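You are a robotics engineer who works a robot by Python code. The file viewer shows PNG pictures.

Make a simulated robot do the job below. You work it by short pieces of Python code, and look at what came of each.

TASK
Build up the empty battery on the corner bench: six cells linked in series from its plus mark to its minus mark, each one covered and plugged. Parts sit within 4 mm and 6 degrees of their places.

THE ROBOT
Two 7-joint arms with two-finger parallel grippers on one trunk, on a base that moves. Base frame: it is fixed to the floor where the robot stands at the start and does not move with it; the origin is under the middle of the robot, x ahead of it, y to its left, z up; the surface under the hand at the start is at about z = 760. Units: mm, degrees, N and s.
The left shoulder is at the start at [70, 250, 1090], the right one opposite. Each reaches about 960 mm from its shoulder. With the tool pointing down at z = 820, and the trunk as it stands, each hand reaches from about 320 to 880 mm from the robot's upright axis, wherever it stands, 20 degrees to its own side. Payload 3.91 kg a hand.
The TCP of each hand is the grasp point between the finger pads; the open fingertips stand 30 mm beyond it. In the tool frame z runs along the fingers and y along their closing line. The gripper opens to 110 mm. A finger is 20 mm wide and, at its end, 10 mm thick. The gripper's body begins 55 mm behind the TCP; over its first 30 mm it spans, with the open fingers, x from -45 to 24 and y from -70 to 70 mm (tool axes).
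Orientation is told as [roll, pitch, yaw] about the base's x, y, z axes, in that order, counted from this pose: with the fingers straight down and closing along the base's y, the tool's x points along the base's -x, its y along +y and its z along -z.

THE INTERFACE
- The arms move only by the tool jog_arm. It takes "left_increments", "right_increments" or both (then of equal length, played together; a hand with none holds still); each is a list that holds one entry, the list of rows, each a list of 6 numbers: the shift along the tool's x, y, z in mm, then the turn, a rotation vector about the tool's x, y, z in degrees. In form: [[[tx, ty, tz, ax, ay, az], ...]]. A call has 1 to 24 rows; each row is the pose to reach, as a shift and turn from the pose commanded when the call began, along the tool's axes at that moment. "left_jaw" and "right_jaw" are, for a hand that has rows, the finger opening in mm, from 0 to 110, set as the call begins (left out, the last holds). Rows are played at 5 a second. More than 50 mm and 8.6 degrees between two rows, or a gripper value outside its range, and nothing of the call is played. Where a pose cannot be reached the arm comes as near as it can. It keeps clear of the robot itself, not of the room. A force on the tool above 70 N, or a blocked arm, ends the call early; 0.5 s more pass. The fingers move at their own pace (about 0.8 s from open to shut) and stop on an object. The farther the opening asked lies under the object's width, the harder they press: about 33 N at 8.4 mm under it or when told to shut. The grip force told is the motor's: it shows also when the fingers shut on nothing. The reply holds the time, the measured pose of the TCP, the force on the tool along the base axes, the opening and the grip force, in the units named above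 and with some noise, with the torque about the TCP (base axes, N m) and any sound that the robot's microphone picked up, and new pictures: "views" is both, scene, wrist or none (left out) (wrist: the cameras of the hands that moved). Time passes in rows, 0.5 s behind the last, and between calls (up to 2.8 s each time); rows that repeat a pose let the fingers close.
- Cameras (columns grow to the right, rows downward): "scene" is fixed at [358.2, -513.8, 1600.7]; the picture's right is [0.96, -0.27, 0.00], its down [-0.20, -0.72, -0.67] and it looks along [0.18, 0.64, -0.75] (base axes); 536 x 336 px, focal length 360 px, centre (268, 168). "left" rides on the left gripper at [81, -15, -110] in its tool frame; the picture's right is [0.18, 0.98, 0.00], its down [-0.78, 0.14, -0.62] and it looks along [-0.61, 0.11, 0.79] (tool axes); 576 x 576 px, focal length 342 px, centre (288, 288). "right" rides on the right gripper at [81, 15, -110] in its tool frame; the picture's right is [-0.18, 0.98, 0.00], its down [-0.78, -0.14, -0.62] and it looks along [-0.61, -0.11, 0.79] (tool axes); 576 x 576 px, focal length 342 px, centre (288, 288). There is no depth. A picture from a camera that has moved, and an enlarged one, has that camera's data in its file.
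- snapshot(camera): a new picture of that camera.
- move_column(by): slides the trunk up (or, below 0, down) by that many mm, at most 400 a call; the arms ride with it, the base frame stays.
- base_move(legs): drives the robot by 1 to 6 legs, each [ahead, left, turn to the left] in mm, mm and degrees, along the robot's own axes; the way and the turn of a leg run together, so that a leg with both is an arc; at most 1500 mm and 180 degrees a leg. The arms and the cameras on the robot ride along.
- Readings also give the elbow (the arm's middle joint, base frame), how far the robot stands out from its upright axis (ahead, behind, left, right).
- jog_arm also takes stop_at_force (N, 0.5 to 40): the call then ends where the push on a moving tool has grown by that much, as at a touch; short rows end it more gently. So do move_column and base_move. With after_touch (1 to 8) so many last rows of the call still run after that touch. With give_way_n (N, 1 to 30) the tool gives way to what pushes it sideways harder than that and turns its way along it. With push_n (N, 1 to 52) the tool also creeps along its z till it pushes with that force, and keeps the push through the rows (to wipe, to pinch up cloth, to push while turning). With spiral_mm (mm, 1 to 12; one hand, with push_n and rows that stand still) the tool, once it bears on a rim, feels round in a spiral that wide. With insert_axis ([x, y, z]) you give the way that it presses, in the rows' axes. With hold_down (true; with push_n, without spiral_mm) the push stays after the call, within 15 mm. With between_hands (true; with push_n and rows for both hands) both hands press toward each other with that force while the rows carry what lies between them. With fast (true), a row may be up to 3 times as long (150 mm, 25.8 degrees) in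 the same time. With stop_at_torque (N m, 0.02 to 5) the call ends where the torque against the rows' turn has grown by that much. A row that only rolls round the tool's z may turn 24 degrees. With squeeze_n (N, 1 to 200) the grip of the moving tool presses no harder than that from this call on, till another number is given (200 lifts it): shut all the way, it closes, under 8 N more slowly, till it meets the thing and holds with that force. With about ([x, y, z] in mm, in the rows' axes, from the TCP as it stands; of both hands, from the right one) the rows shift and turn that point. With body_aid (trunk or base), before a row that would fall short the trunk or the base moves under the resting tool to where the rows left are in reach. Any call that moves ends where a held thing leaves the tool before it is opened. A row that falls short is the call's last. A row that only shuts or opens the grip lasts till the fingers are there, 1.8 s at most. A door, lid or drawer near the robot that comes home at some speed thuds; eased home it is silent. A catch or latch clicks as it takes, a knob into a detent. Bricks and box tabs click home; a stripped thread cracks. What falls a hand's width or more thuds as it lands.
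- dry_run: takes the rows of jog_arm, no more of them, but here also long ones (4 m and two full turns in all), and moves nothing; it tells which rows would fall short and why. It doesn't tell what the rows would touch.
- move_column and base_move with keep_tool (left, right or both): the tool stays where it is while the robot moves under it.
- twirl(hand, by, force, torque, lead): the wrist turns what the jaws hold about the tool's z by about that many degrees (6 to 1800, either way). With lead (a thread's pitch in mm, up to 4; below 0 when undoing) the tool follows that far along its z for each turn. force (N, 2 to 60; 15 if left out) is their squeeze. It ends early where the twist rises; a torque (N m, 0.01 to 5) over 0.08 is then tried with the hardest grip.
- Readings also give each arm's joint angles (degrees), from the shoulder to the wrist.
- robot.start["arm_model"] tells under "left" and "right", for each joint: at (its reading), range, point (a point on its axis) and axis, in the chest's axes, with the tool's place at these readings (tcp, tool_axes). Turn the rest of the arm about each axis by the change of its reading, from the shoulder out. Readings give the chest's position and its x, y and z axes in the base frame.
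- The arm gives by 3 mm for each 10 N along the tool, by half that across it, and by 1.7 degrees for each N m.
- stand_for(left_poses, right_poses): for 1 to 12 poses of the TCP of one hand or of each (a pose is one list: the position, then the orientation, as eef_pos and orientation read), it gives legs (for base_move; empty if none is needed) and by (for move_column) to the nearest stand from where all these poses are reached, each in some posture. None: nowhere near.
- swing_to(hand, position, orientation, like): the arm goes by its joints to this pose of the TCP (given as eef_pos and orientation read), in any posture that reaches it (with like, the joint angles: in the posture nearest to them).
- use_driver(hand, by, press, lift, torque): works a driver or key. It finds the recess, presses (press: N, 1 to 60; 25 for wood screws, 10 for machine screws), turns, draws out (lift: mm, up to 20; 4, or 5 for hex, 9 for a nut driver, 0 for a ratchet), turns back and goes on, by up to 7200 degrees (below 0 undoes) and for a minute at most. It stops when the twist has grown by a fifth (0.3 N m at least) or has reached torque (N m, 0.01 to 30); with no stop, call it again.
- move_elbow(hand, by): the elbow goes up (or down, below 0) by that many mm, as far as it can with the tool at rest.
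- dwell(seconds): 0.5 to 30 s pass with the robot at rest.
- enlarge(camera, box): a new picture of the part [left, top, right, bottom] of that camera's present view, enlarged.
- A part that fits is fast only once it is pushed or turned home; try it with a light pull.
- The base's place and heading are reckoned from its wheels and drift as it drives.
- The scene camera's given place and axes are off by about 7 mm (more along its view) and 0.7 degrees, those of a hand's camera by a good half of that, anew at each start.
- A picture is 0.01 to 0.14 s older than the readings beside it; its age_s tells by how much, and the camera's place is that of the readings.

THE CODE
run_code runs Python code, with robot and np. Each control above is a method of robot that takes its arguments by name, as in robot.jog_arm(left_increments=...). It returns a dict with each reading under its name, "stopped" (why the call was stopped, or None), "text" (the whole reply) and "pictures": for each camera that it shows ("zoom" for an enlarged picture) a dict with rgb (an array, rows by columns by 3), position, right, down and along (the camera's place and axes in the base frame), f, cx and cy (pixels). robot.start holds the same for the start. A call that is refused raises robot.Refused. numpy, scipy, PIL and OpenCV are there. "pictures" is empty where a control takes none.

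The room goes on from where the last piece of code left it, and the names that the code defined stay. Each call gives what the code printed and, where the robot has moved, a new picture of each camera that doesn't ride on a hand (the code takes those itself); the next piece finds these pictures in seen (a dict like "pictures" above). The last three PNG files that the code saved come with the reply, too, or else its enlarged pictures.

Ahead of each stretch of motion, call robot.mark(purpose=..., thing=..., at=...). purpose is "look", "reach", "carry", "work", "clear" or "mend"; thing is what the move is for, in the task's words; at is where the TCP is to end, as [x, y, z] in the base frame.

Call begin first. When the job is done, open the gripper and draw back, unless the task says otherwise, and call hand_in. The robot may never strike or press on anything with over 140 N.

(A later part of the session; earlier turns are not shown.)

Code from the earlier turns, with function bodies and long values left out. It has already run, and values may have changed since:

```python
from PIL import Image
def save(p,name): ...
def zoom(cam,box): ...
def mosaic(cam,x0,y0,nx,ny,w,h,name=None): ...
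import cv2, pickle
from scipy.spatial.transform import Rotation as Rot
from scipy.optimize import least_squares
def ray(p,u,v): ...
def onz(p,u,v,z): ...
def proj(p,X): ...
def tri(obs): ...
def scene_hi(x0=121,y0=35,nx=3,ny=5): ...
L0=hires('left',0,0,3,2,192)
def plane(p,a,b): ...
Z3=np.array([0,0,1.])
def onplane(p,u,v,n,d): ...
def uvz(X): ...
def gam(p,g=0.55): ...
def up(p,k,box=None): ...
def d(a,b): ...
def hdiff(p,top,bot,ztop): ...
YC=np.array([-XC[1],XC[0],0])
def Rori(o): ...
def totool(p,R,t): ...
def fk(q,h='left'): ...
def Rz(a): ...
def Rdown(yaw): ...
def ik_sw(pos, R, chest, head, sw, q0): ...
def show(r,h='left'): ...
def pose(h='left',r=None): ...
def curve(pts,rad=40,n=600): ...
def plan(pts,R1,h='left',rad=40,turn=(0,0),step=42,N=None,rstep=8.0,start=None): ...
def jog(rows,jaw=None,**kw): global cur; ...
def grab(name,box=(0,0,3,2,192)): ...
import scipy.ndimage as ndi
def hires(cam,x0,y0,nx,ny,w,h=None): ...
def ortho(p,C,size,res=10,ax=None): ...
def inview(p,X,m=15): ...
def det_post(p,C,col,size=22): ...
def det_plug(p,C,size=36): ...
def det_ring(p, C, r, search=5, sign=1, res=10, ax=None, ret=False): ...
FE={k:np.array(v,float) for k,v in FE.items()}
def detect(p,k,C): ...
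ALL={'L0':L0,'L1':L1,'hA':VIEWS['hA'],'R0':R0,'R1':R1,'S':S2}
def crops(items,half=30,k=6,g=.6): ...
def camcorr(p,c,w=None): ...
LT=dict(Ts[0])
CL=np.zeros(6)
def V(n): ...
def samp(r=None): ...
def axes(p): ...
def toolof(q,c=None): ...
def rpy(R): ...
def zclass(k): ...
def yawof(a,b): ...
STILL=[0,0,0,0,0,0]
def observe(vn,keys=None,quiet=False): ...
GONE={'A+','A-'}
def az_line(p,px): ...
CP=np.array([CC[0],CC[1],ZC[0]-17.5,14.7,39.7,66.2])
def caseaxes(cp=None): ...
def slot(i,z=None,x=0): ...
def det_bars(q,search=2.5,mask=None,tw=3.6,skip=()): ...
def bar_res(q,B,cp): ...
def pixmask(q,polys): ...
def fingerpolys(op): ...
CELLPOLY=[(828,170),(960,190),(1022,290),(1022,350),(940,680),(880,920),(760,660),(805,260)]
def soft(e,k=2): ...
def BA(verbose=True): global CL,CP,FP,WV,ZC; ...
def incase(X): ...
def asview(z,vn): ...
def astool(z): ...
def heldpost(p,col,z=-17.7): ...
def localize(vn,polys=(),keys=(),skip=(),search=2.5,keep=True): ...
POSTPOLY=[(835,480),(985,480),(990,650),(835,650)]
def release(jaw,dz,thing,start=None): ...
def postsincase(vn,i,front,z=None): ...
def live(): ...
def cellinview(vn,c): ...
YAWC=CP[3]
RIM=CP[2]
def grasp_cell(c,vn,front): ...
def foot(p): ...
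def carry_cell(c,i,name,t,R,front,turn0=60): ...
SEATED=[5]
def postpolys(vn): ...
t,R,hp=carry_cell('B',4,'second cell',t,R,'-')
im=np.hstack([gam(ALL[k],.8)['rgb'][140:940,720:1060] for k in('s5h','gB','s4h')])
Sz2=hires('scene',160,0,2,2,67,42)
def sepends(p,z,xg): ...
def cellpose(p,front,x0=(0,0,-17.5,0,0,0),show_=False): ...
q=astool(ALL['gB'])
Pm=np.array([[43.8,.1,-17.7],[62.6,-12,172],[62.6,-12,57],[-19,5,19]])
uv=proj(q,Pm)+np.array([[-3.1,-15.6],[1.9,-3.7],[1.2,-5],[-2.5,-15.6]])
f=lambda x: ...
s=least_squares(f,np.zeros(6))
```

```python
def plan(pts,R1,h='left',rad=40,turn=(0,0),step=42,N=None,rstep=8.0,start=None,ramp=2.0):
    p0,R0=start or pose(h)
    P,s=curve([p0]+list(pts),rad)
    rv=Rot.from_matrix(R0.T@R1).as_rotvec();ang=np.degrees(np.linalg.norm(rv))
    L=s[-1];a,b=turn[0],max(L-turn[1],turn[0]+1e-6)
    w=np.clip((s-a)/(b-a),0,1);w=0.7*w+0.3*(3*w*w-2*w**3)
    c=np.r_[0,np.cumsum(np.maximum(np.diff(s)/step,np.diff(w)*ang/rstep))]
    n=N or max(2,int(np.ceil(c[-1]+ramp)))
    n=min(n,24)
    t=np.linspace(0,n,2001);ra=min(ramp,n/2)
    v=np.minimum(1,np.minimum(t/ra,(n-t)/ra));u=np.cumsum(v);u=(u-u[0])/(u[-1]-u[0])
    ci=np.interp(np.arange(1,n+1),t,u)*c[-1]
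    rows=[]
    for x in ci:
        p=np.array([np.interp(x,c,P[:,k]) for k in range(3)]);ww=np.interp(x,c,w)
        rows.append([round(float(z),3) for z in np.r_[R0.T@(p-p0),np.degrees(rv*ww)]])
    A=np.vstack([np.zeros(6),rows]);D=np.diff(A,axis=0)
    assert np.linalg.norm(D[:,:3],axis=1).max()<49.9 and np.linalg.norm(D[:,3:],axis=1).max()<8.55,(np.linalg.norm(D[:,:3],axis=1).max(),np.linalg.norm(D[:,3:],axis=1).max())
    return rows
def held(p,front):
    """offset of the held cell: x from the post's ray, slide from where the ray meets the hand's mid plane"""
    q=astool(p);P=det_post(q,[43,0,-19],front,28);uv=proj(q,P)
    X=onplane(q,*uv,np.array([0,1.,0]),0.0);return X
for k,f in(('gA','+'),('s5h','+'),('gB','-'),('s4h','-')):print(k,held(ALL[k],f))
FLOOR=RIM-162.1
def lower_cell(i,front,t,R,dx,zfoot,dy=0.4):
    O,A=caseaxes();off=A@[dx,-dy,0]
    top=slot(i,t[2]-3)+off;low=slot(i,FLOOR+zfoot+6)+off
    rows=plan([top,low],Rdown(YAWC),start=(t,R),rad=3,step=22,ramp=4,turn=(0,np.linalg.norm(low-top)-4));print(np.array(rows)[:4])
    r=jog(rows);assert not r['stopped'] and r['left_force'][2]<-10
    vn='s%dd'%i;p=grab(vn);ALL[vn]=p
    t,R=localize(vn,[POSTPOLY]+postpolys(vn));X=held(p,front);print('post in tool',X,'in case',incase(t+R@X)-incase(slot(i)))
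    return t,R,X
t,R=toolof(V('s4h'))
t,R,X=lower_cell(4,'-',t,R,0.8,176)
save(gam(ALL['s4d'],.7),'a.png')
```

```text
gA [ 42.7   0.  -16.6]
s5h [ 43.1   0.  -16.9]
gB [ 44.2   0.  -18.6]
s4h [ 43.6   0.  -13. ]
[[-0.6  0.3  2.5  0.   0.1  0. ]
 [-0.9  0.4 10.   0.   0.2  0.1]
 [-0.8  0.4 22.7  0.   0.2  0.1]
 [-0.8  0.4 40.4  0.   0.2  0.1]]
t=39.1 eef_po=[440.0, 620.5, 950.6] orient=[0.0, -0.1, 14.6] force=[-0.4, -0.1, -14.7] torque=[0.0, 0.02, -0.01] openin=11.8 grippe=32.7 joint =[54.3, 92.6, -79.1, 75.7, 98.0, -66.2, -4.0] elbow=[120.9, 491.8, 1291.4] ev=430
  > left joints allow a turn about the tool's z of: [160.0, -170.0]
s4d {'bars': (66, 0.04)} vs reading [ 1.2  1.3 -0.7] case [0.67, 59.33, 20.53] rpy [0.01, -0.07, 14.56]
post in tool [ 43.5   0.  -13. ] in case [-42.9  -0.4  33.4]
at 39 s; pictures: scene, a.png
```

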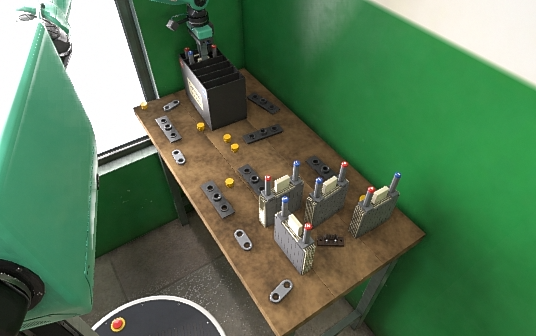

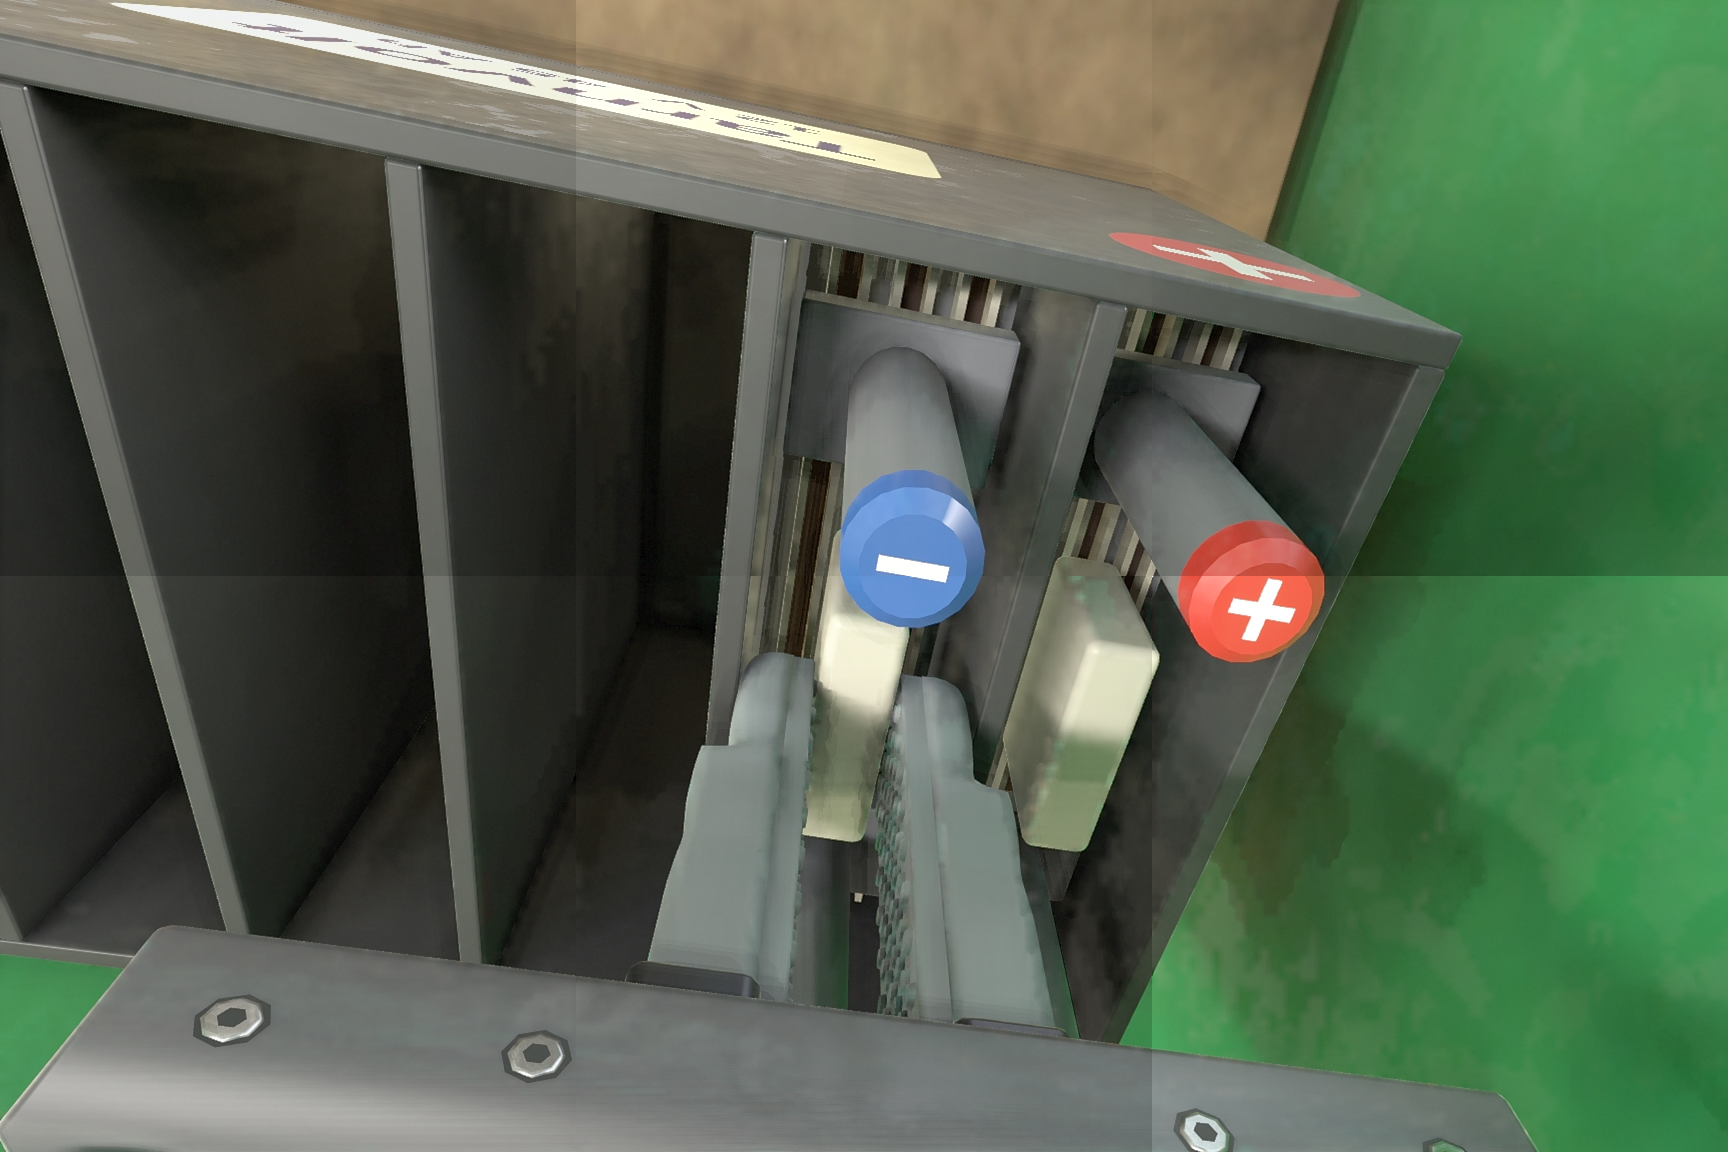

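```python
def set_cell(i,front,t,R,X,name):
    O,A=caseaxes();e=incase(t+R@X)-incase(slot(i));print('err',e)
    c=A@[-43-e[0],-e[1]-0.1,0];dz=e[2]-26.5
    rows=plan([t+c-[0,0,dz*.5],t+c-[0,0,dz+5]],Rdown(YAWC),start=(t,R),rad=2,step=4,turn=(0,dz*.5+5))
    r=jog(rows,stop_at_force=10);assert r['left_force'][2]>-13.2 or r['stopped']
    print('tcp in case',incase(pose()[0]))
    release(15.4,58,name);SEATED.append(i)
    vn='s%dr'%i;p=grab(vn);ALL[vn]=p;t,R=localize(vn,postpolys(vn));print('posts',postsincase(vn,i,front));save(gam(p,.7),'a.png')
    return t,R
def reach_cell(c,front,name,t,R):
    a,b=FE[c+'+'],FE[c+'-'];C=(a+b)/2;yw=yawof(a,b) if front=='+' else yawof(b,a)
    robot.mark(purpose='reach',thing=name,at=(C-[0,0,21.5]).round().tolist())
    dv=C-t;dv[2]=0;dv/=np.linalg.norm(dv)
    rows=plan([t+[0,0,1020-t[2]]+dv*20,C+[0,0,72],C+[0,0,45]],Rdown(yw),start=(t,R),rad=[25,27],turn=(40,35));print(len(rows))
    r=jog(rows,jaw=30);assert not r['stopped']
    vn='h'+c;p=grab(vn);ALL[vn]=p;save(gam(p,.8),'b.png')
    return localize(vn,keys=live(),skip='all')
t,R=set_cell(4,'-',t,R,X,'second cell')
t,R=reach_cell('C','+','third cell',t,R)
```

```text
err [-42.9  -0.4  33.4]
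t=40.9 eef_po=[439.6, 623.0, 942.0] orient=[-0.3, 0.0, 15.0] force=[0.9, -1.5, -12.6] torque=[-0.05, -0.05, 0.03] openin=11.8 grippe=33.2 joint =[53.6, 92.0, -79.4, 74.8, 98.7, -65.3, -4.2] elbow=[127.1, 493.3, 1285.7] ev=430
STOPPED stopped in row 5 (left hand): the force on the tool changed by as much as was asked; the commanded pose now lies on the row's line, as far along as the tool got
  > left joints allow a turn about the tool's z of: [160.0, -170.0]
  > stopped in row 5 (left hand): the force on the tool changed by as much as was asked; the commanded pose now lies on the row's line, as far along as the tool got
tcp in case [-0.6 60.8 12.6]
t=42.9 eef_po=[438.9, 623.1, 999.9] orient=[-0.3, 0.1, 15.0] force=[0.3, 0.2, 0.2] torque=[0.0, 0.0, 0.0] openin=15.6 grippe=0.0 joint =[55.9, 94.9, -74.5, 77.2, 97.2, -72.6, -3.6] elbow=[107.0, 493.3, 1299.9] ev=436
  > left joints allow a turn about the tool's z of: [160.0, -170.0]
s4r {'bars': (94, 0.05)} vs reading [ 1.1 -0.4 -0.3] case [-0.25, 60.44, 70.15] rpy [-0.25, 0.09, 15.0]
posts [[-0.41, 0.21], [-0.64, 0.53]]
17
t=47.3 eef_po=[551.3, 36.0, 990.6] orient=[0.5, -0.1, 18.4] force=[0.1, 0.6, -0.9] torque=[0.0, 0.0, 0.02] openin=29.9 grippe=0.0 joint =[63.2, 45.8, -74.1, 115.4, 71.4, -94.7, 84.5] elbow=[382.0, 367.7, 1161.5] ev=232
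  > left joints allow a turn about the tool's z of: [260.0, -90.0]
hC {'C+': 0.08, 'C-': 0.04, 'D-': 0.04, 'E-': 0.06, 'plug2': 0.09, 'plug3': 0.0, 'cov1a': 0.04, 'cov1b': 0.05, 'cov2a': 0.06, 'cov2b': 0.07, 'cov5b': 0.04, 'cov6a': 0.09} vs reading [ 1.1 -0.9 -0.5] case [-42.12, -536.34, 60.72] rpy [0.53, -0.17, 18.33]
at 47 s; pictures: scene, a.png, b.png
```

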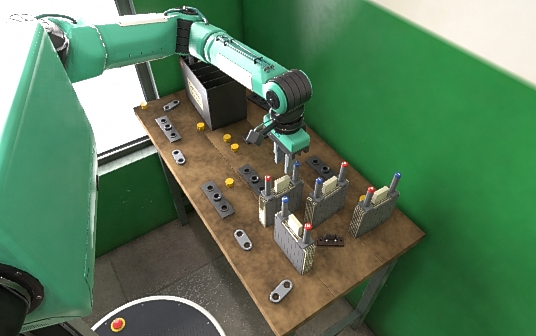

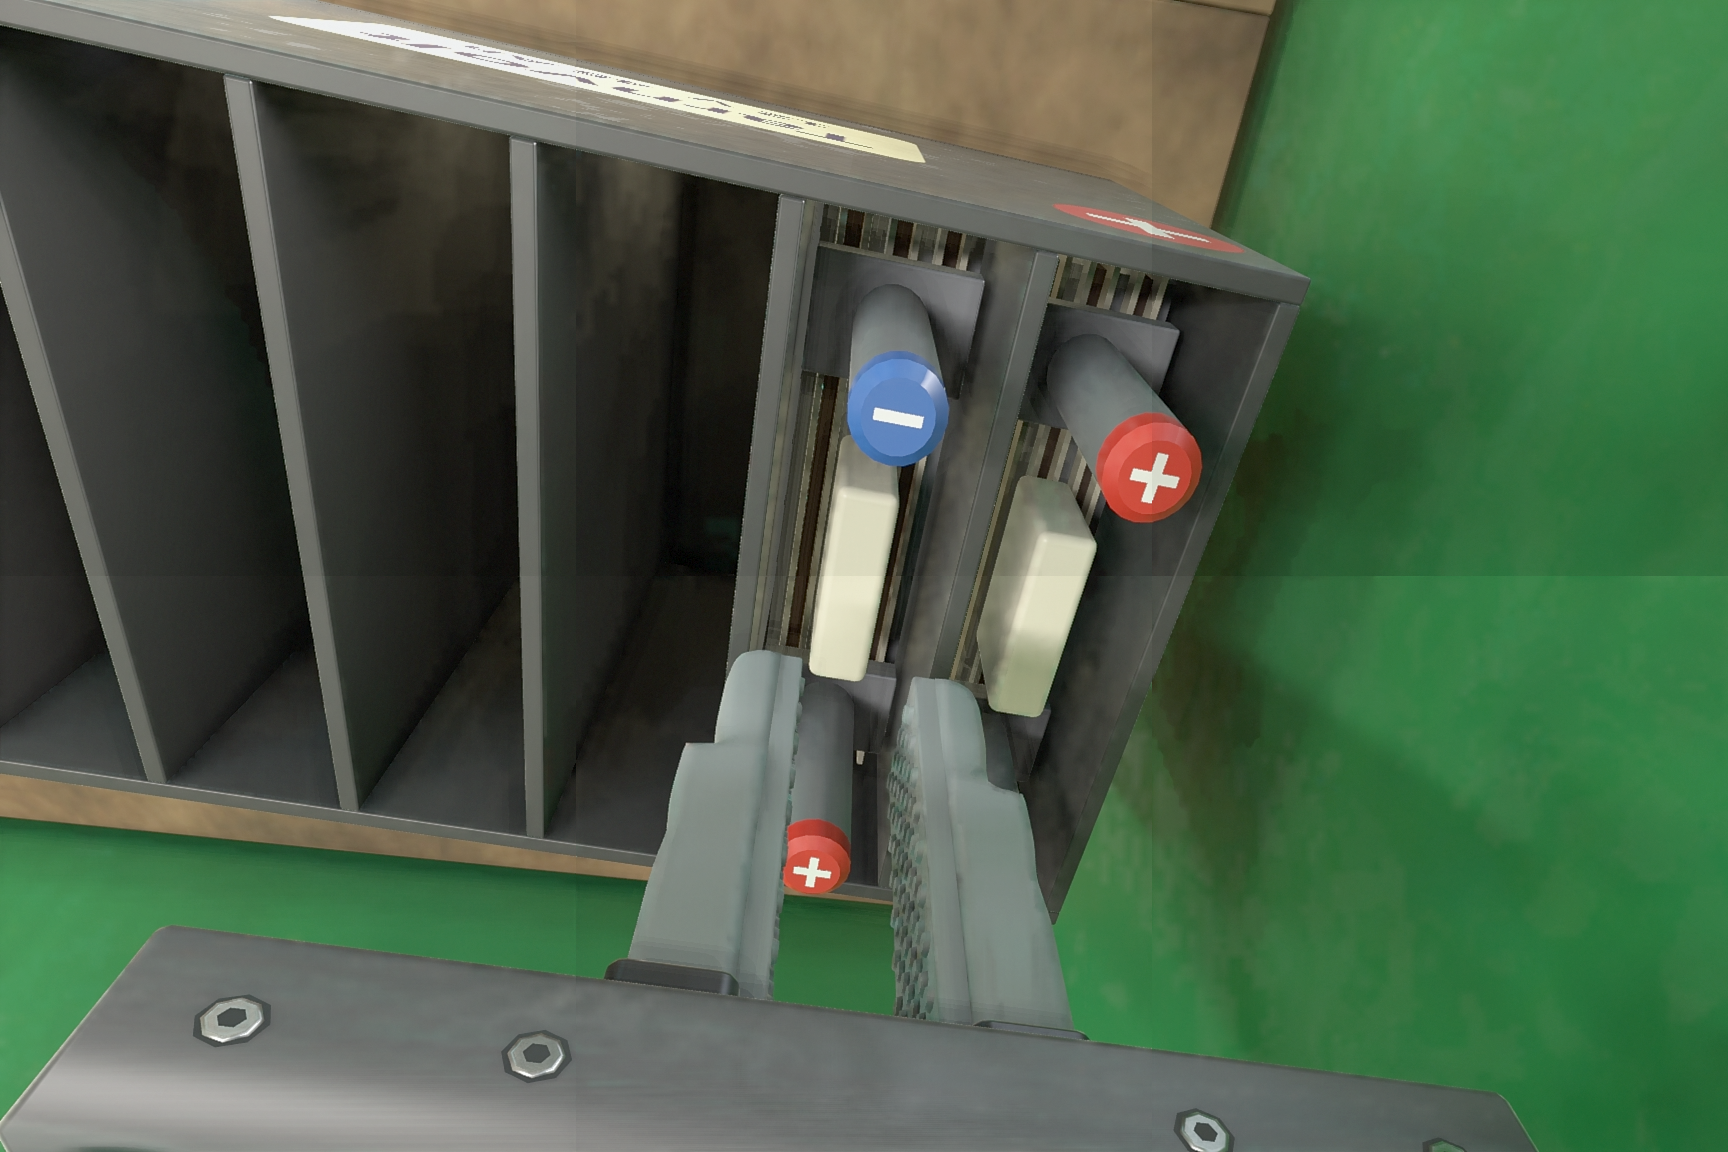

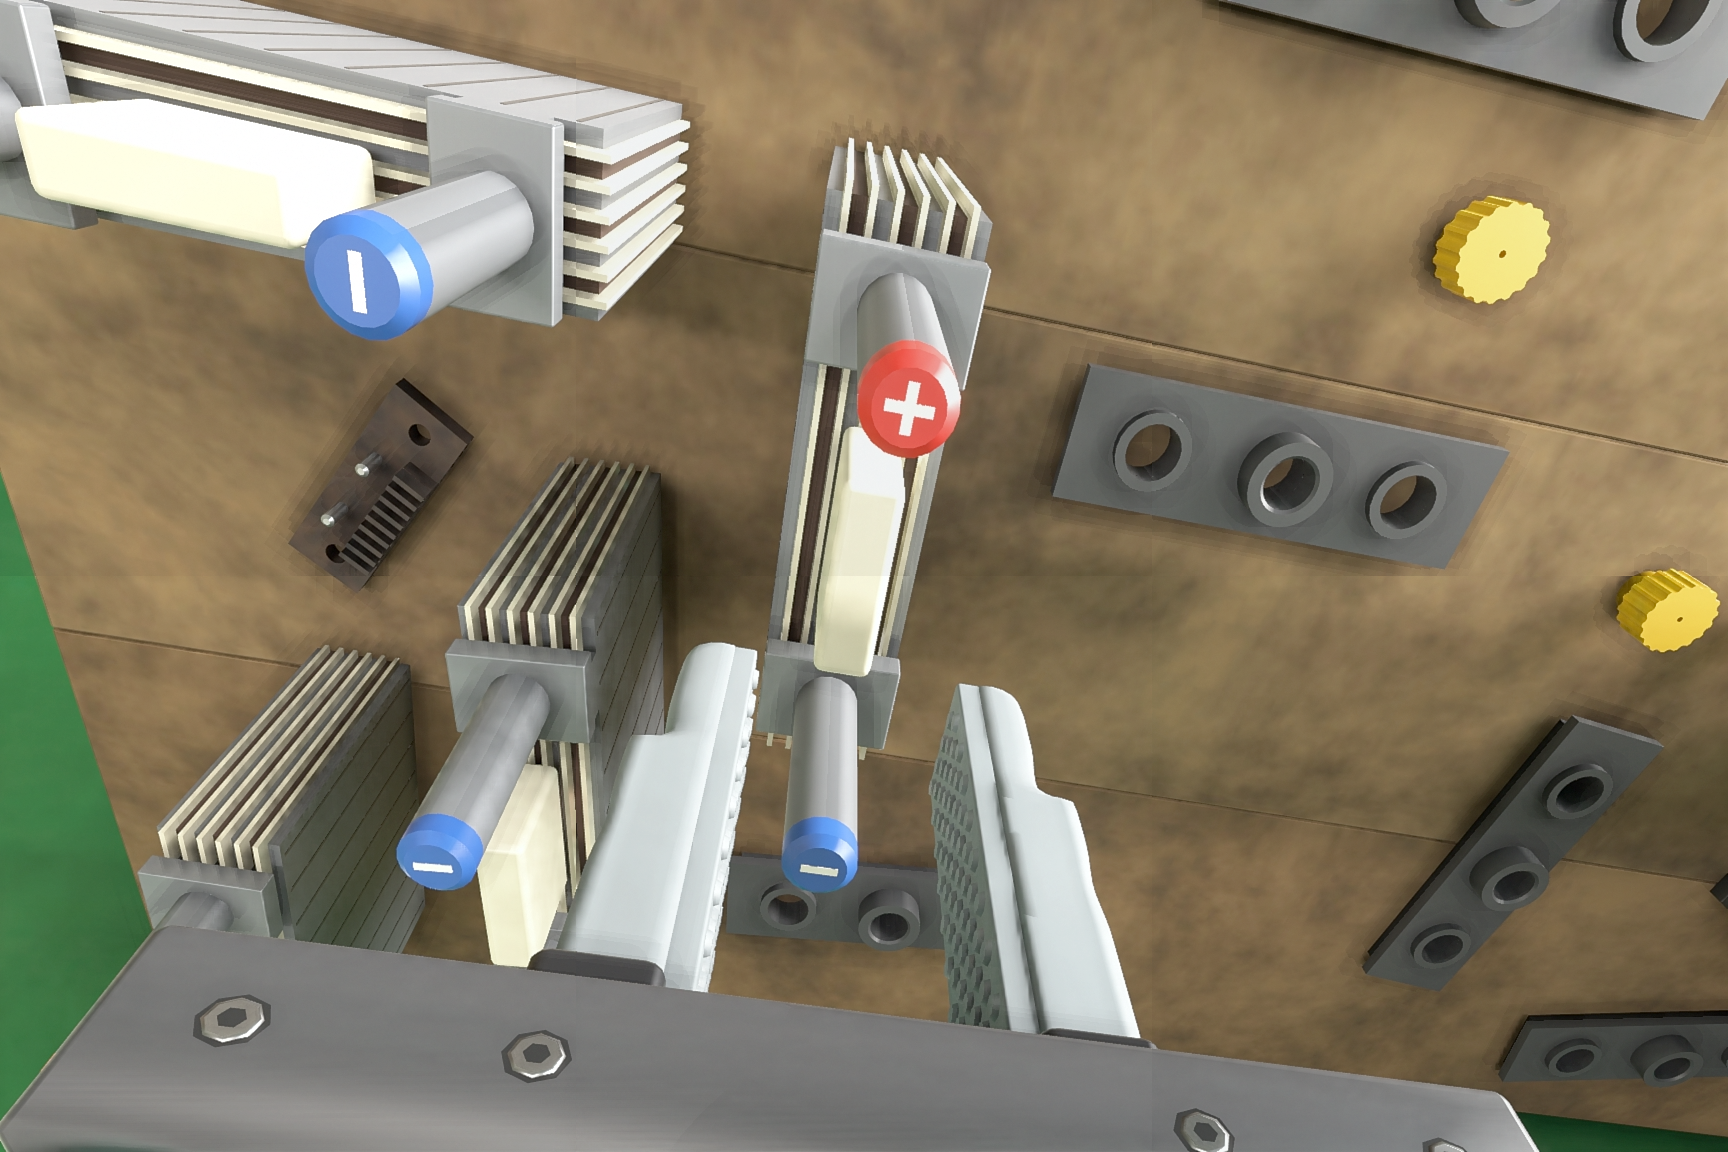

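```python
def grasp_cell(c,vn,front,deep=21.5):
    a,b=cellinview(vn,c);t,R=toolof(V(vn))
    yw=yawof(a,b) if front=='+' else yawof(b,a)
    C=(a+b)/2-[0,0,deep]
    rows=plan([C+[0,0,30],C],Rdown(yw),start=(t,R),step=22,rad=10,turn=(0,25))
    r=jog(rows);assert not r['stopped']
    r=jog([STILL]*2,jaw=0);GONE.update({c+'+',c+'-'})
    assert 10<r['left_opening']<13.5
    p=grab('g'+c);ALL['g'+c]=p;print('post in tool',held(p,front))
    return localize('g'+c,[CELLPOLY],keys=live(),skip='all')
def carry_cell(c,i,name,t,R,front,lift=60,turn0=60,via=None,step=38):
    robot.mark(purpose='carry',thing=name+' into its slot',at=slot(i,RIM+6).round().tolist())
    zf=RIM+168+28
    pre=slot(-3.2,zf,0);dv=t-slot(i);dv[2]=0
    pre=slot(i)+dv*min(1,(CP[4]*i+140)/abs(dv@YC));pre[2]=zf
    pts=[t+[0,0,lift]]+(via or [])+[pre,slot(i,zf),slot(i,RIM+168+13)]
    rows=plan(pts,Rdown(YAWC),start=(t,R),rad=[45]+[50]*len(via or [])+[70,15],turn=(turn0,90),ramp=4,step=step);print(len(rows),np.linalg.norm(np.diff(np.array(rows)[:,:3],axis=0),axis=1).max())
    r=jog(rows);assert not r['stopped']
    vn='s%dh'%i;p=grab(vn);ALL[vn]=p;save(gam(p,.7),'a.png')
    t,R=localize(vn,[CELLPOLY]+postpolys(vn),keys=[k for k in live() if k.startswith('cov')])
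    X=held(p,front);o=cellpose(p,front);zf=X[2]+189
    F=onplane(astool(p),*proj(astool(p),o['foot']),Z3,zf)-[62.1,.25,0]
    print('post in tool',X,'foot',F,'foot in case',incase(t+R@F)-incase(slot(i)))
    return t,R,X,F
t,R=grasp_cell('C','hC','+')
t,R,X,F=carry_cell('C',3,'third cell',t,R,'+')
```

```text
posts [-0.   0.1 -0. ] [ 0.  0. -0.] 86.1
t=48.7 eef_po=[549.3, 35.8, 925.0] orient=[0.2, 0.2, 18.3] force=[-0.4, -0.1, -0.8] torque=[-0.06, -0.02, 0.0] openin=29.9 grippe=0.0 joint =[57.6, 45.2, -76.7, 112.0, 65.4, -88.9, 82.5] elbow=[369.5, 363.7, 1130.6] ev=232
  > left joints allow a turn about the tool's z of: [260.0, -110.0]
t=49.5 eef_po=[549.2, 35.9, 925.3] orient=[-0.4, 0.1, 18.3] force=[2.0, -1.7, 0.2] torque=[-0.12, -0.07, -0.02] openin=12.0 grippe=33.1 joint =[57.4, 45.6, -76.5, 112.3, 65.4, -88.4, 82.5] elbow=[368.2, 364.5, 1134.3] ev=233
  > left joints allow a turn about the tool's z of: [260.0, -110.0]
post in tool [ 43.3   0.  -22.9]
gC {'D-': 0.08, 'plug3': 0.05, 'cov1a': 0.09, 'cov2a': 0.03, 'cov2b': 0.02} vs reading [0.5 0.9 0.3] case [-44.26, -534.02, -3.83] rpy [-0.36, 0.06, 18.31]
21 37.9507358163185
t=54.9 eef_po=[448.1, 582.1, 1111.2] orient=[-0.1, 0.3, 14.8] force=[-0.4, -0.1, -14.3] torque=[0.01, 0.02, -0.01] openin=12.0 grippe=33.3 joint =[60.6, 98.3, -62.5, 86.5, 94.2, -88.7, 3.7] elbow=[89.1, 490.3, 1313.6] ev=439
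  > left joints allow a turn about the tool's z of: [170.0, -160.0]
s3h {'bars': (100, 0.09), 'cov1a': 0.07, 'cov1b': 0.04, 'cov5b': 0.03} vs reading [0.8 0.6 0.1] case [-1.93, 19.49, 181.86] rpy [-0.09, 0.31, 14.76]
post in tool [ 43.3   0.  -23. ] foot [ -0.   -0.1 166. ] foot in case [-2.8 -0.8 15.8]
at 55 s; pictures: scene, a.png
```

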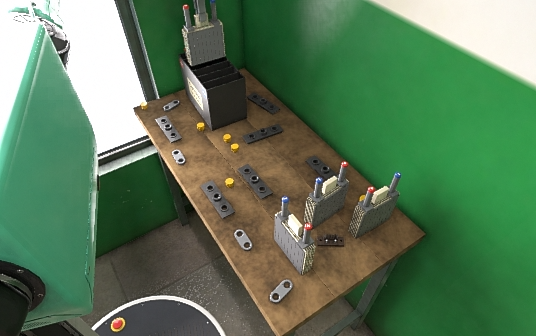

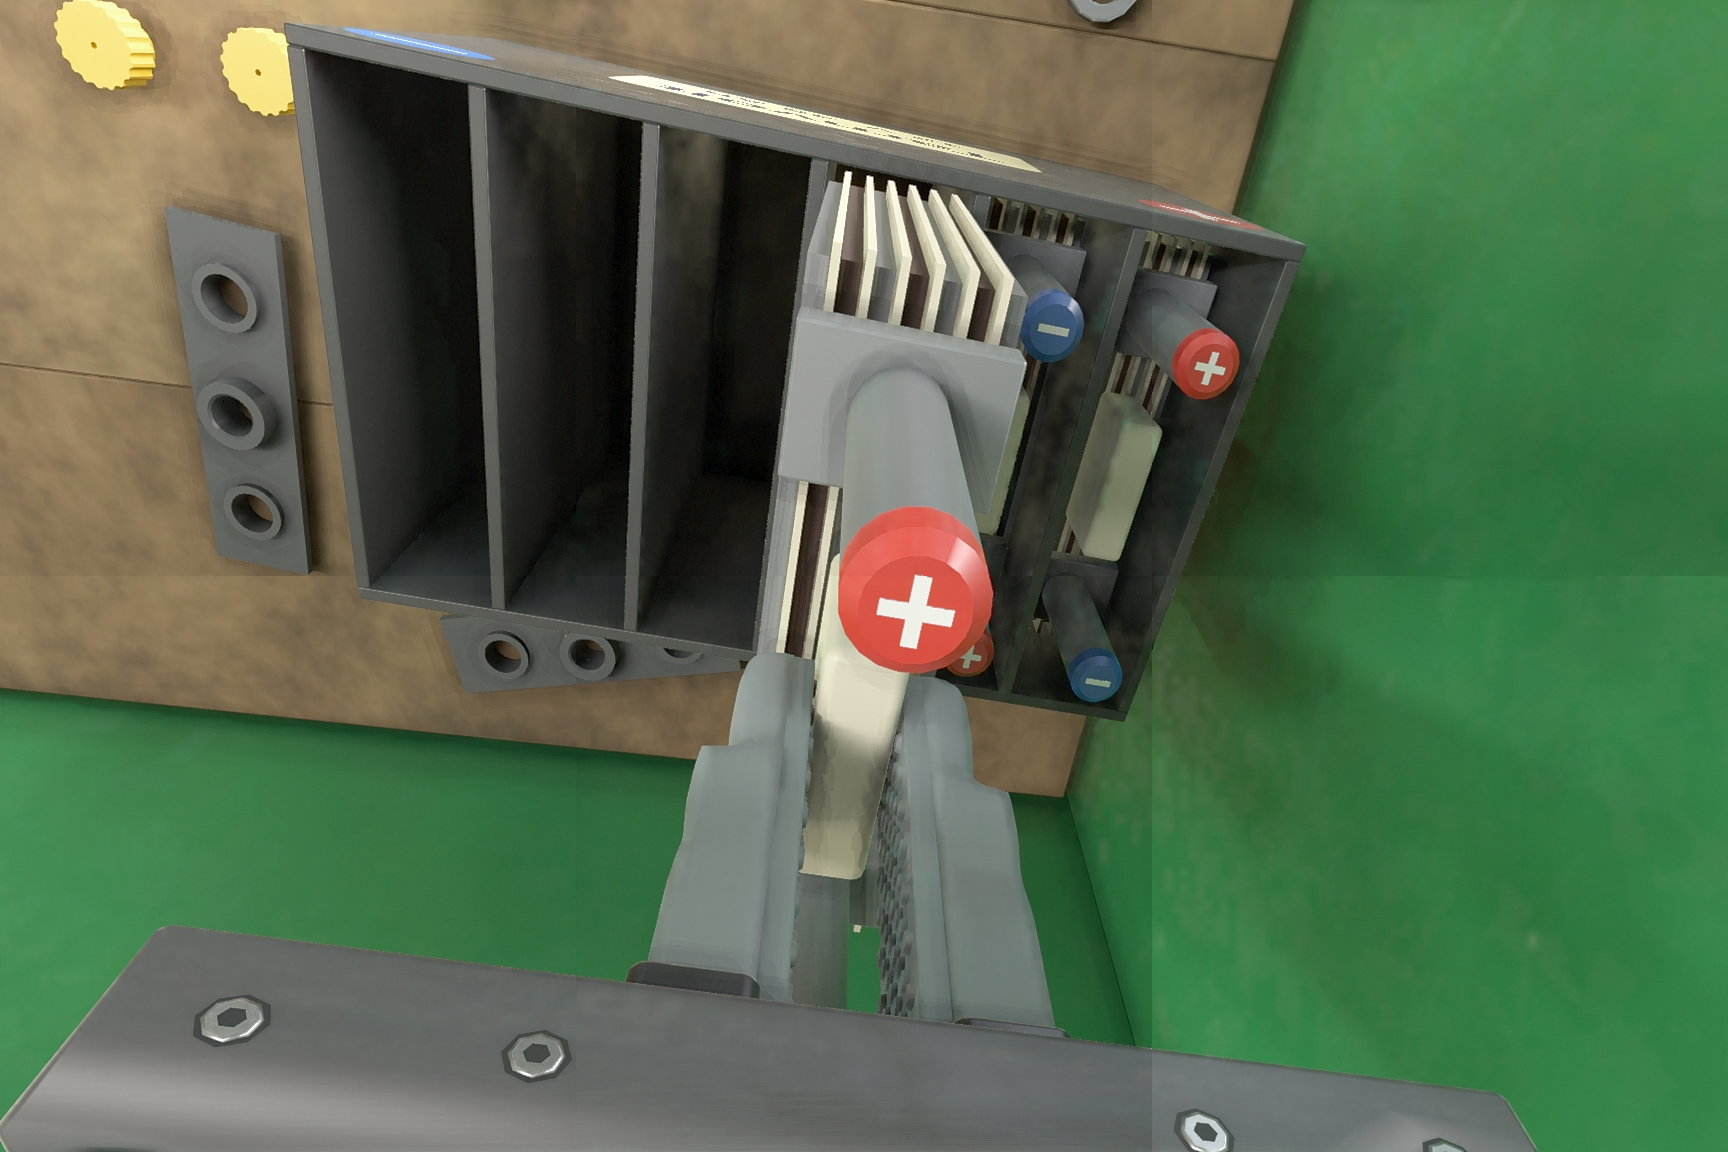

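```python
q=astool(L0)
for px in [(412,606),(385,640),(357,683),(340,686),(310,686),(1280,772),(1305,826),(1325,838),(1350,843)]: print(px,onplane(q,*px,np.array([1.,0,0]),9.8))
def lower_cell(i,front,t,R,F):
    O,A=caseaxes();off=A@[F[0],-F[1]-.1,0]
    top=slot(i,t[2]-6)+off;low=slot(i,FLOOR+F[2]+7)+off
    rows=plan([top,low],Rdown(YAWC),start=(t,R),rad=4,step=22,ramp=4,turn=(0,np.linalg.norm(low-top)-4));print(np.array(rows)[:3])
    r=jog(rows);assert not r['stopped'] and r['left_force'][2]<-10
    vn='s%dd'%i;p=grab(vn);ALL[vn]=p
    t,R=localize(vn,[POSTPOLY]+postpolys(vn));X=held(p,front);print('post in tool',X,'in case',incase(t+R@X)-incase(slot(i)))
    save(gam(p,.7),'a.png')
    return t,R,X
t,R,X=lower_cell(3,'+',t,R,F)
```

```text
(412, 606) [  9.8 -65.4  26.3]
(385, 640) [  9.8 -65.3  15.3]
(357, 683) [  9.8 -64.4   3.4]
(340, 686) [  9.8 -66.    2.1]
(310, 686) [  9.8 -69.2   1. ]
(1280, 772) [ 9.8 65.4 18.3]
(1305, 826) [ 9.8 64.4  4.1]
(1325, 838) [ 9.8 66.5  1.8]
(1350, 843) [ 9.8 70.1  1.5]
[[-0.8  0.2  2.6 -0.  -0.1 -0. ]
 [-2.   0.5 10.5 -0.1 -0.3 -0.1]
 [-2.   0.5 23.9 -0.1 -0.3 -0.1]]
t=57.6 eef_po=[451.6, 585.4, 941.7] orient=[0.3, 0.1, 14.8] force=[0.5, 0.6, -13.8] torque=[-0.02, 0.01, 0.02] openin=12.0 grippe=33.3 joint =[49.3, 92.3, -74.6, 81.5, 95.3, -65.3, 2.9] elbow=[124.6, 492.5, 1286.9] ev=430
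  > left joints allow a turn about the tool's z of: [170.0, -160.0]
Traceback (most recent call last):
  File "code38", line 10, in lower_cell
    t,R=localize(vn,[POSTPOLY]+postpolys(vn));X=held(p,front);print('post in tool',X,'in case',incase(t+R@X)-incase(slot(i)))
        ~~~~~~~~^^^^^^^^^^^^^^^^^^^^^^^^^^^^^
  File "code28", line 8, in localize
    q=V(vn);B=det_bars(q,search,mask=mk,skip=skip) if skip!='all' else np.zeros(0)
              ~~~~~~~~^^^^^^^^^^^^^^^^^^^^^^^^^^^^
  File "code25", line 15, in det_bars
    if mask is not None and mask(X):continue
                            ~~~~^^^
  File "code25", line 37, in <lambda>
    return lambda X:m[int(proj(q,X)[1]),int(proj(q,X)[0])]>0
                    ~^^^^^^^^^^^^^^^^^^^^^^^^^^^^^^^^^^^^^
IndexError: index 1728 is out of bounds for axis 1 with size 1728
at 58 s; pictures: scene, 290_zoom.png, 291_zoom.png, 292_zoom.png
```

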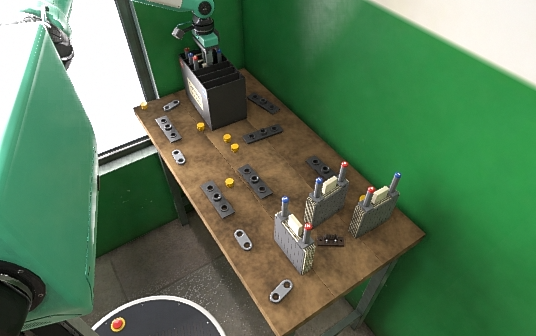

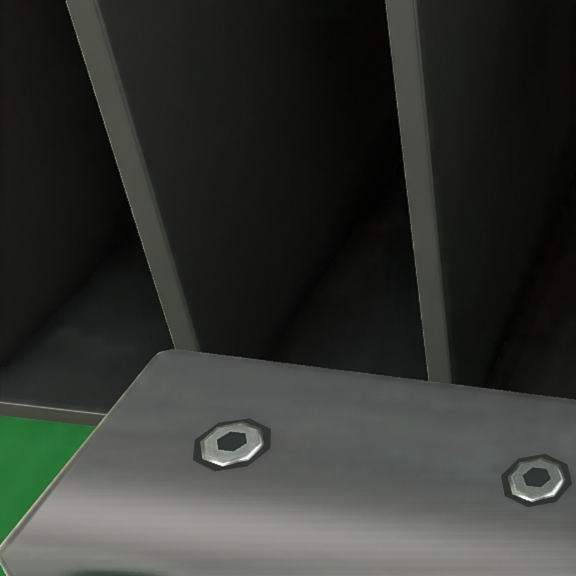

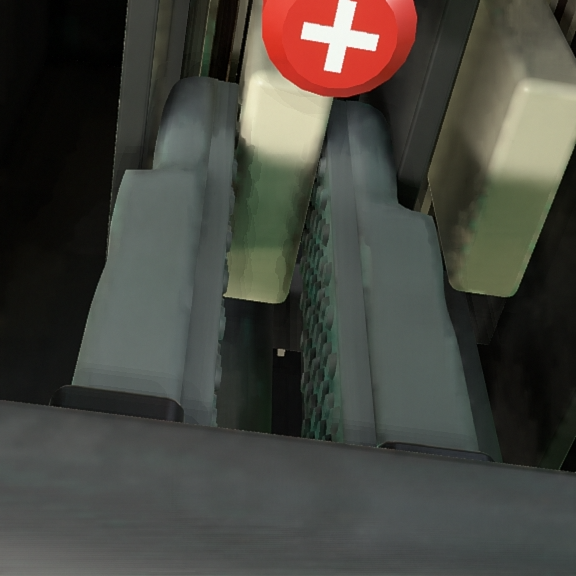

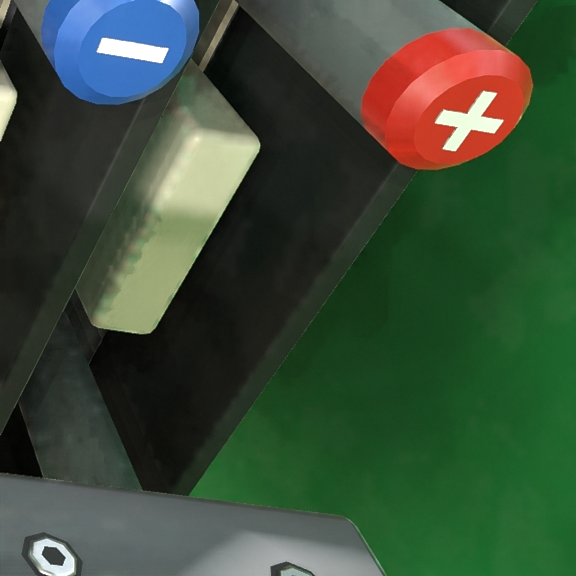

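```python
def pixmask(p,polys):
    q=camcorr(p,CL);H,W=q['rgb'].shape[:2];m=np.zeros((H,W),np.uint8)
    for P in polys: cv2.fillPoly(m,[np.int32(P)],1)
    m=cv2.dilate(m,np.ones((41,41),np.uint8))
    def f(X):
        u,v=proj(q,X);return m[int(np.clip(v,0,H-1)),int(np.clip(u,0,W-1))]>0
    return f
POSTPOLY=[(835,470),(990,470),(995,675),(835,675)]
t,R=localize('s3d',[POSTPOLY]+postpolys('s3d'));X=held(ALL['s3d'],'+');e=incase(t+R@X)-incase(slot(3));print(X,e)
assert abs(e[0]+43)<2.5 and abs(e[1])<2
t,R=set_cell(3,'+',t,R,X,'third cell')
t,R=reach_cell('D','-','fourth cell',t,R)
```

```text
s3d {'bars': (63, 0.08)} vs reading [ 0.1 -0.5 -0.5] case [1.37, 20.93, 11.81] rpy [0.25, 0.1, 14.76]
[ 43.5   0.  -23.3] [-42.    0.9  35.1]
err [-42.    0.9  35.1]
t=59.4 eef_po=[451.4, 584.0, 932.7] orient=[-0.1, 0.0, 15.3] force=[-0.4, -1.1, -12.4] torque=[0.0, -0.04, -0.04] openin=12.0 grippe=32.7 joint =[48.7, 91.9, -74.9, 81.1, 95.8, -64.2, 3.0] elbow=[124.2, 493.6, 1284.8] ev=431
STOPPED stopped in row 6 (left hand): the force on the tool changed by as much as was asked; the commanded pose now lies on the row's line, as far along as the tool got
  > left joints allow a turn about the tool's z of: [170.0, -160.0]
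  > stopped in row 6 (left hand): the force on the tool changed by as much as was asked; the commanded pose now lies on the row's line, as far along as the tool got
tcp in case [ 0.9 20.1  3.3]
t=61.8 eef_po=[452.2, 583.0, 989.9] orient=[-0.3, -0.3, 15.1] force=[-0.6, 0.0, -0.4] torque=[-0.02, 0.02, 0.0] openin=16.0 grippe=0.1 joint =[50.8, 95.0, -70.4, 83.8, 95.7, -70.6, 3.3] elbow=[109.5, 489.0, 1302.4] ev=431
  > left joints allow a turn about the tool's z of: [170.0, -160.0]
s3r {'bars': (99, 0.12)} vs reading [-1.2 -0.  -0. ] case [0.22, 19.21, 60.48] rpy [-0.26, -0.28, 15.1]
posts [[0.57, -0.56], [0.44, -0.09]]
19
t=66.7 eef_po=[541.0, -88.8, 989.2] orient=[-0.1, 0.2, -72.1] force=[-0.1, 0.3, -0.3] torque=[0.03, 0.03, 0.01] openin=30.0 grippe=0.1 joint =[64.3, 28.5, -76.2, 111.1, 69.2, -98.7, 6.0] elbow=[446.0, 267.3, 1133.0] ev=116
  > left joints allow a turn about the tool's z of: [180.0, -170.0]
hD {'D-': 0.2, 'link4a': 0.16, 'link4b': 0.14} vs reading [ 1.5 -1.8  0.7] case [-83.85, -655.35, 60.53] rpy [-0.1, 0.19, -72.12]
at 67 s; pictures: scene, a.png, b.png
```

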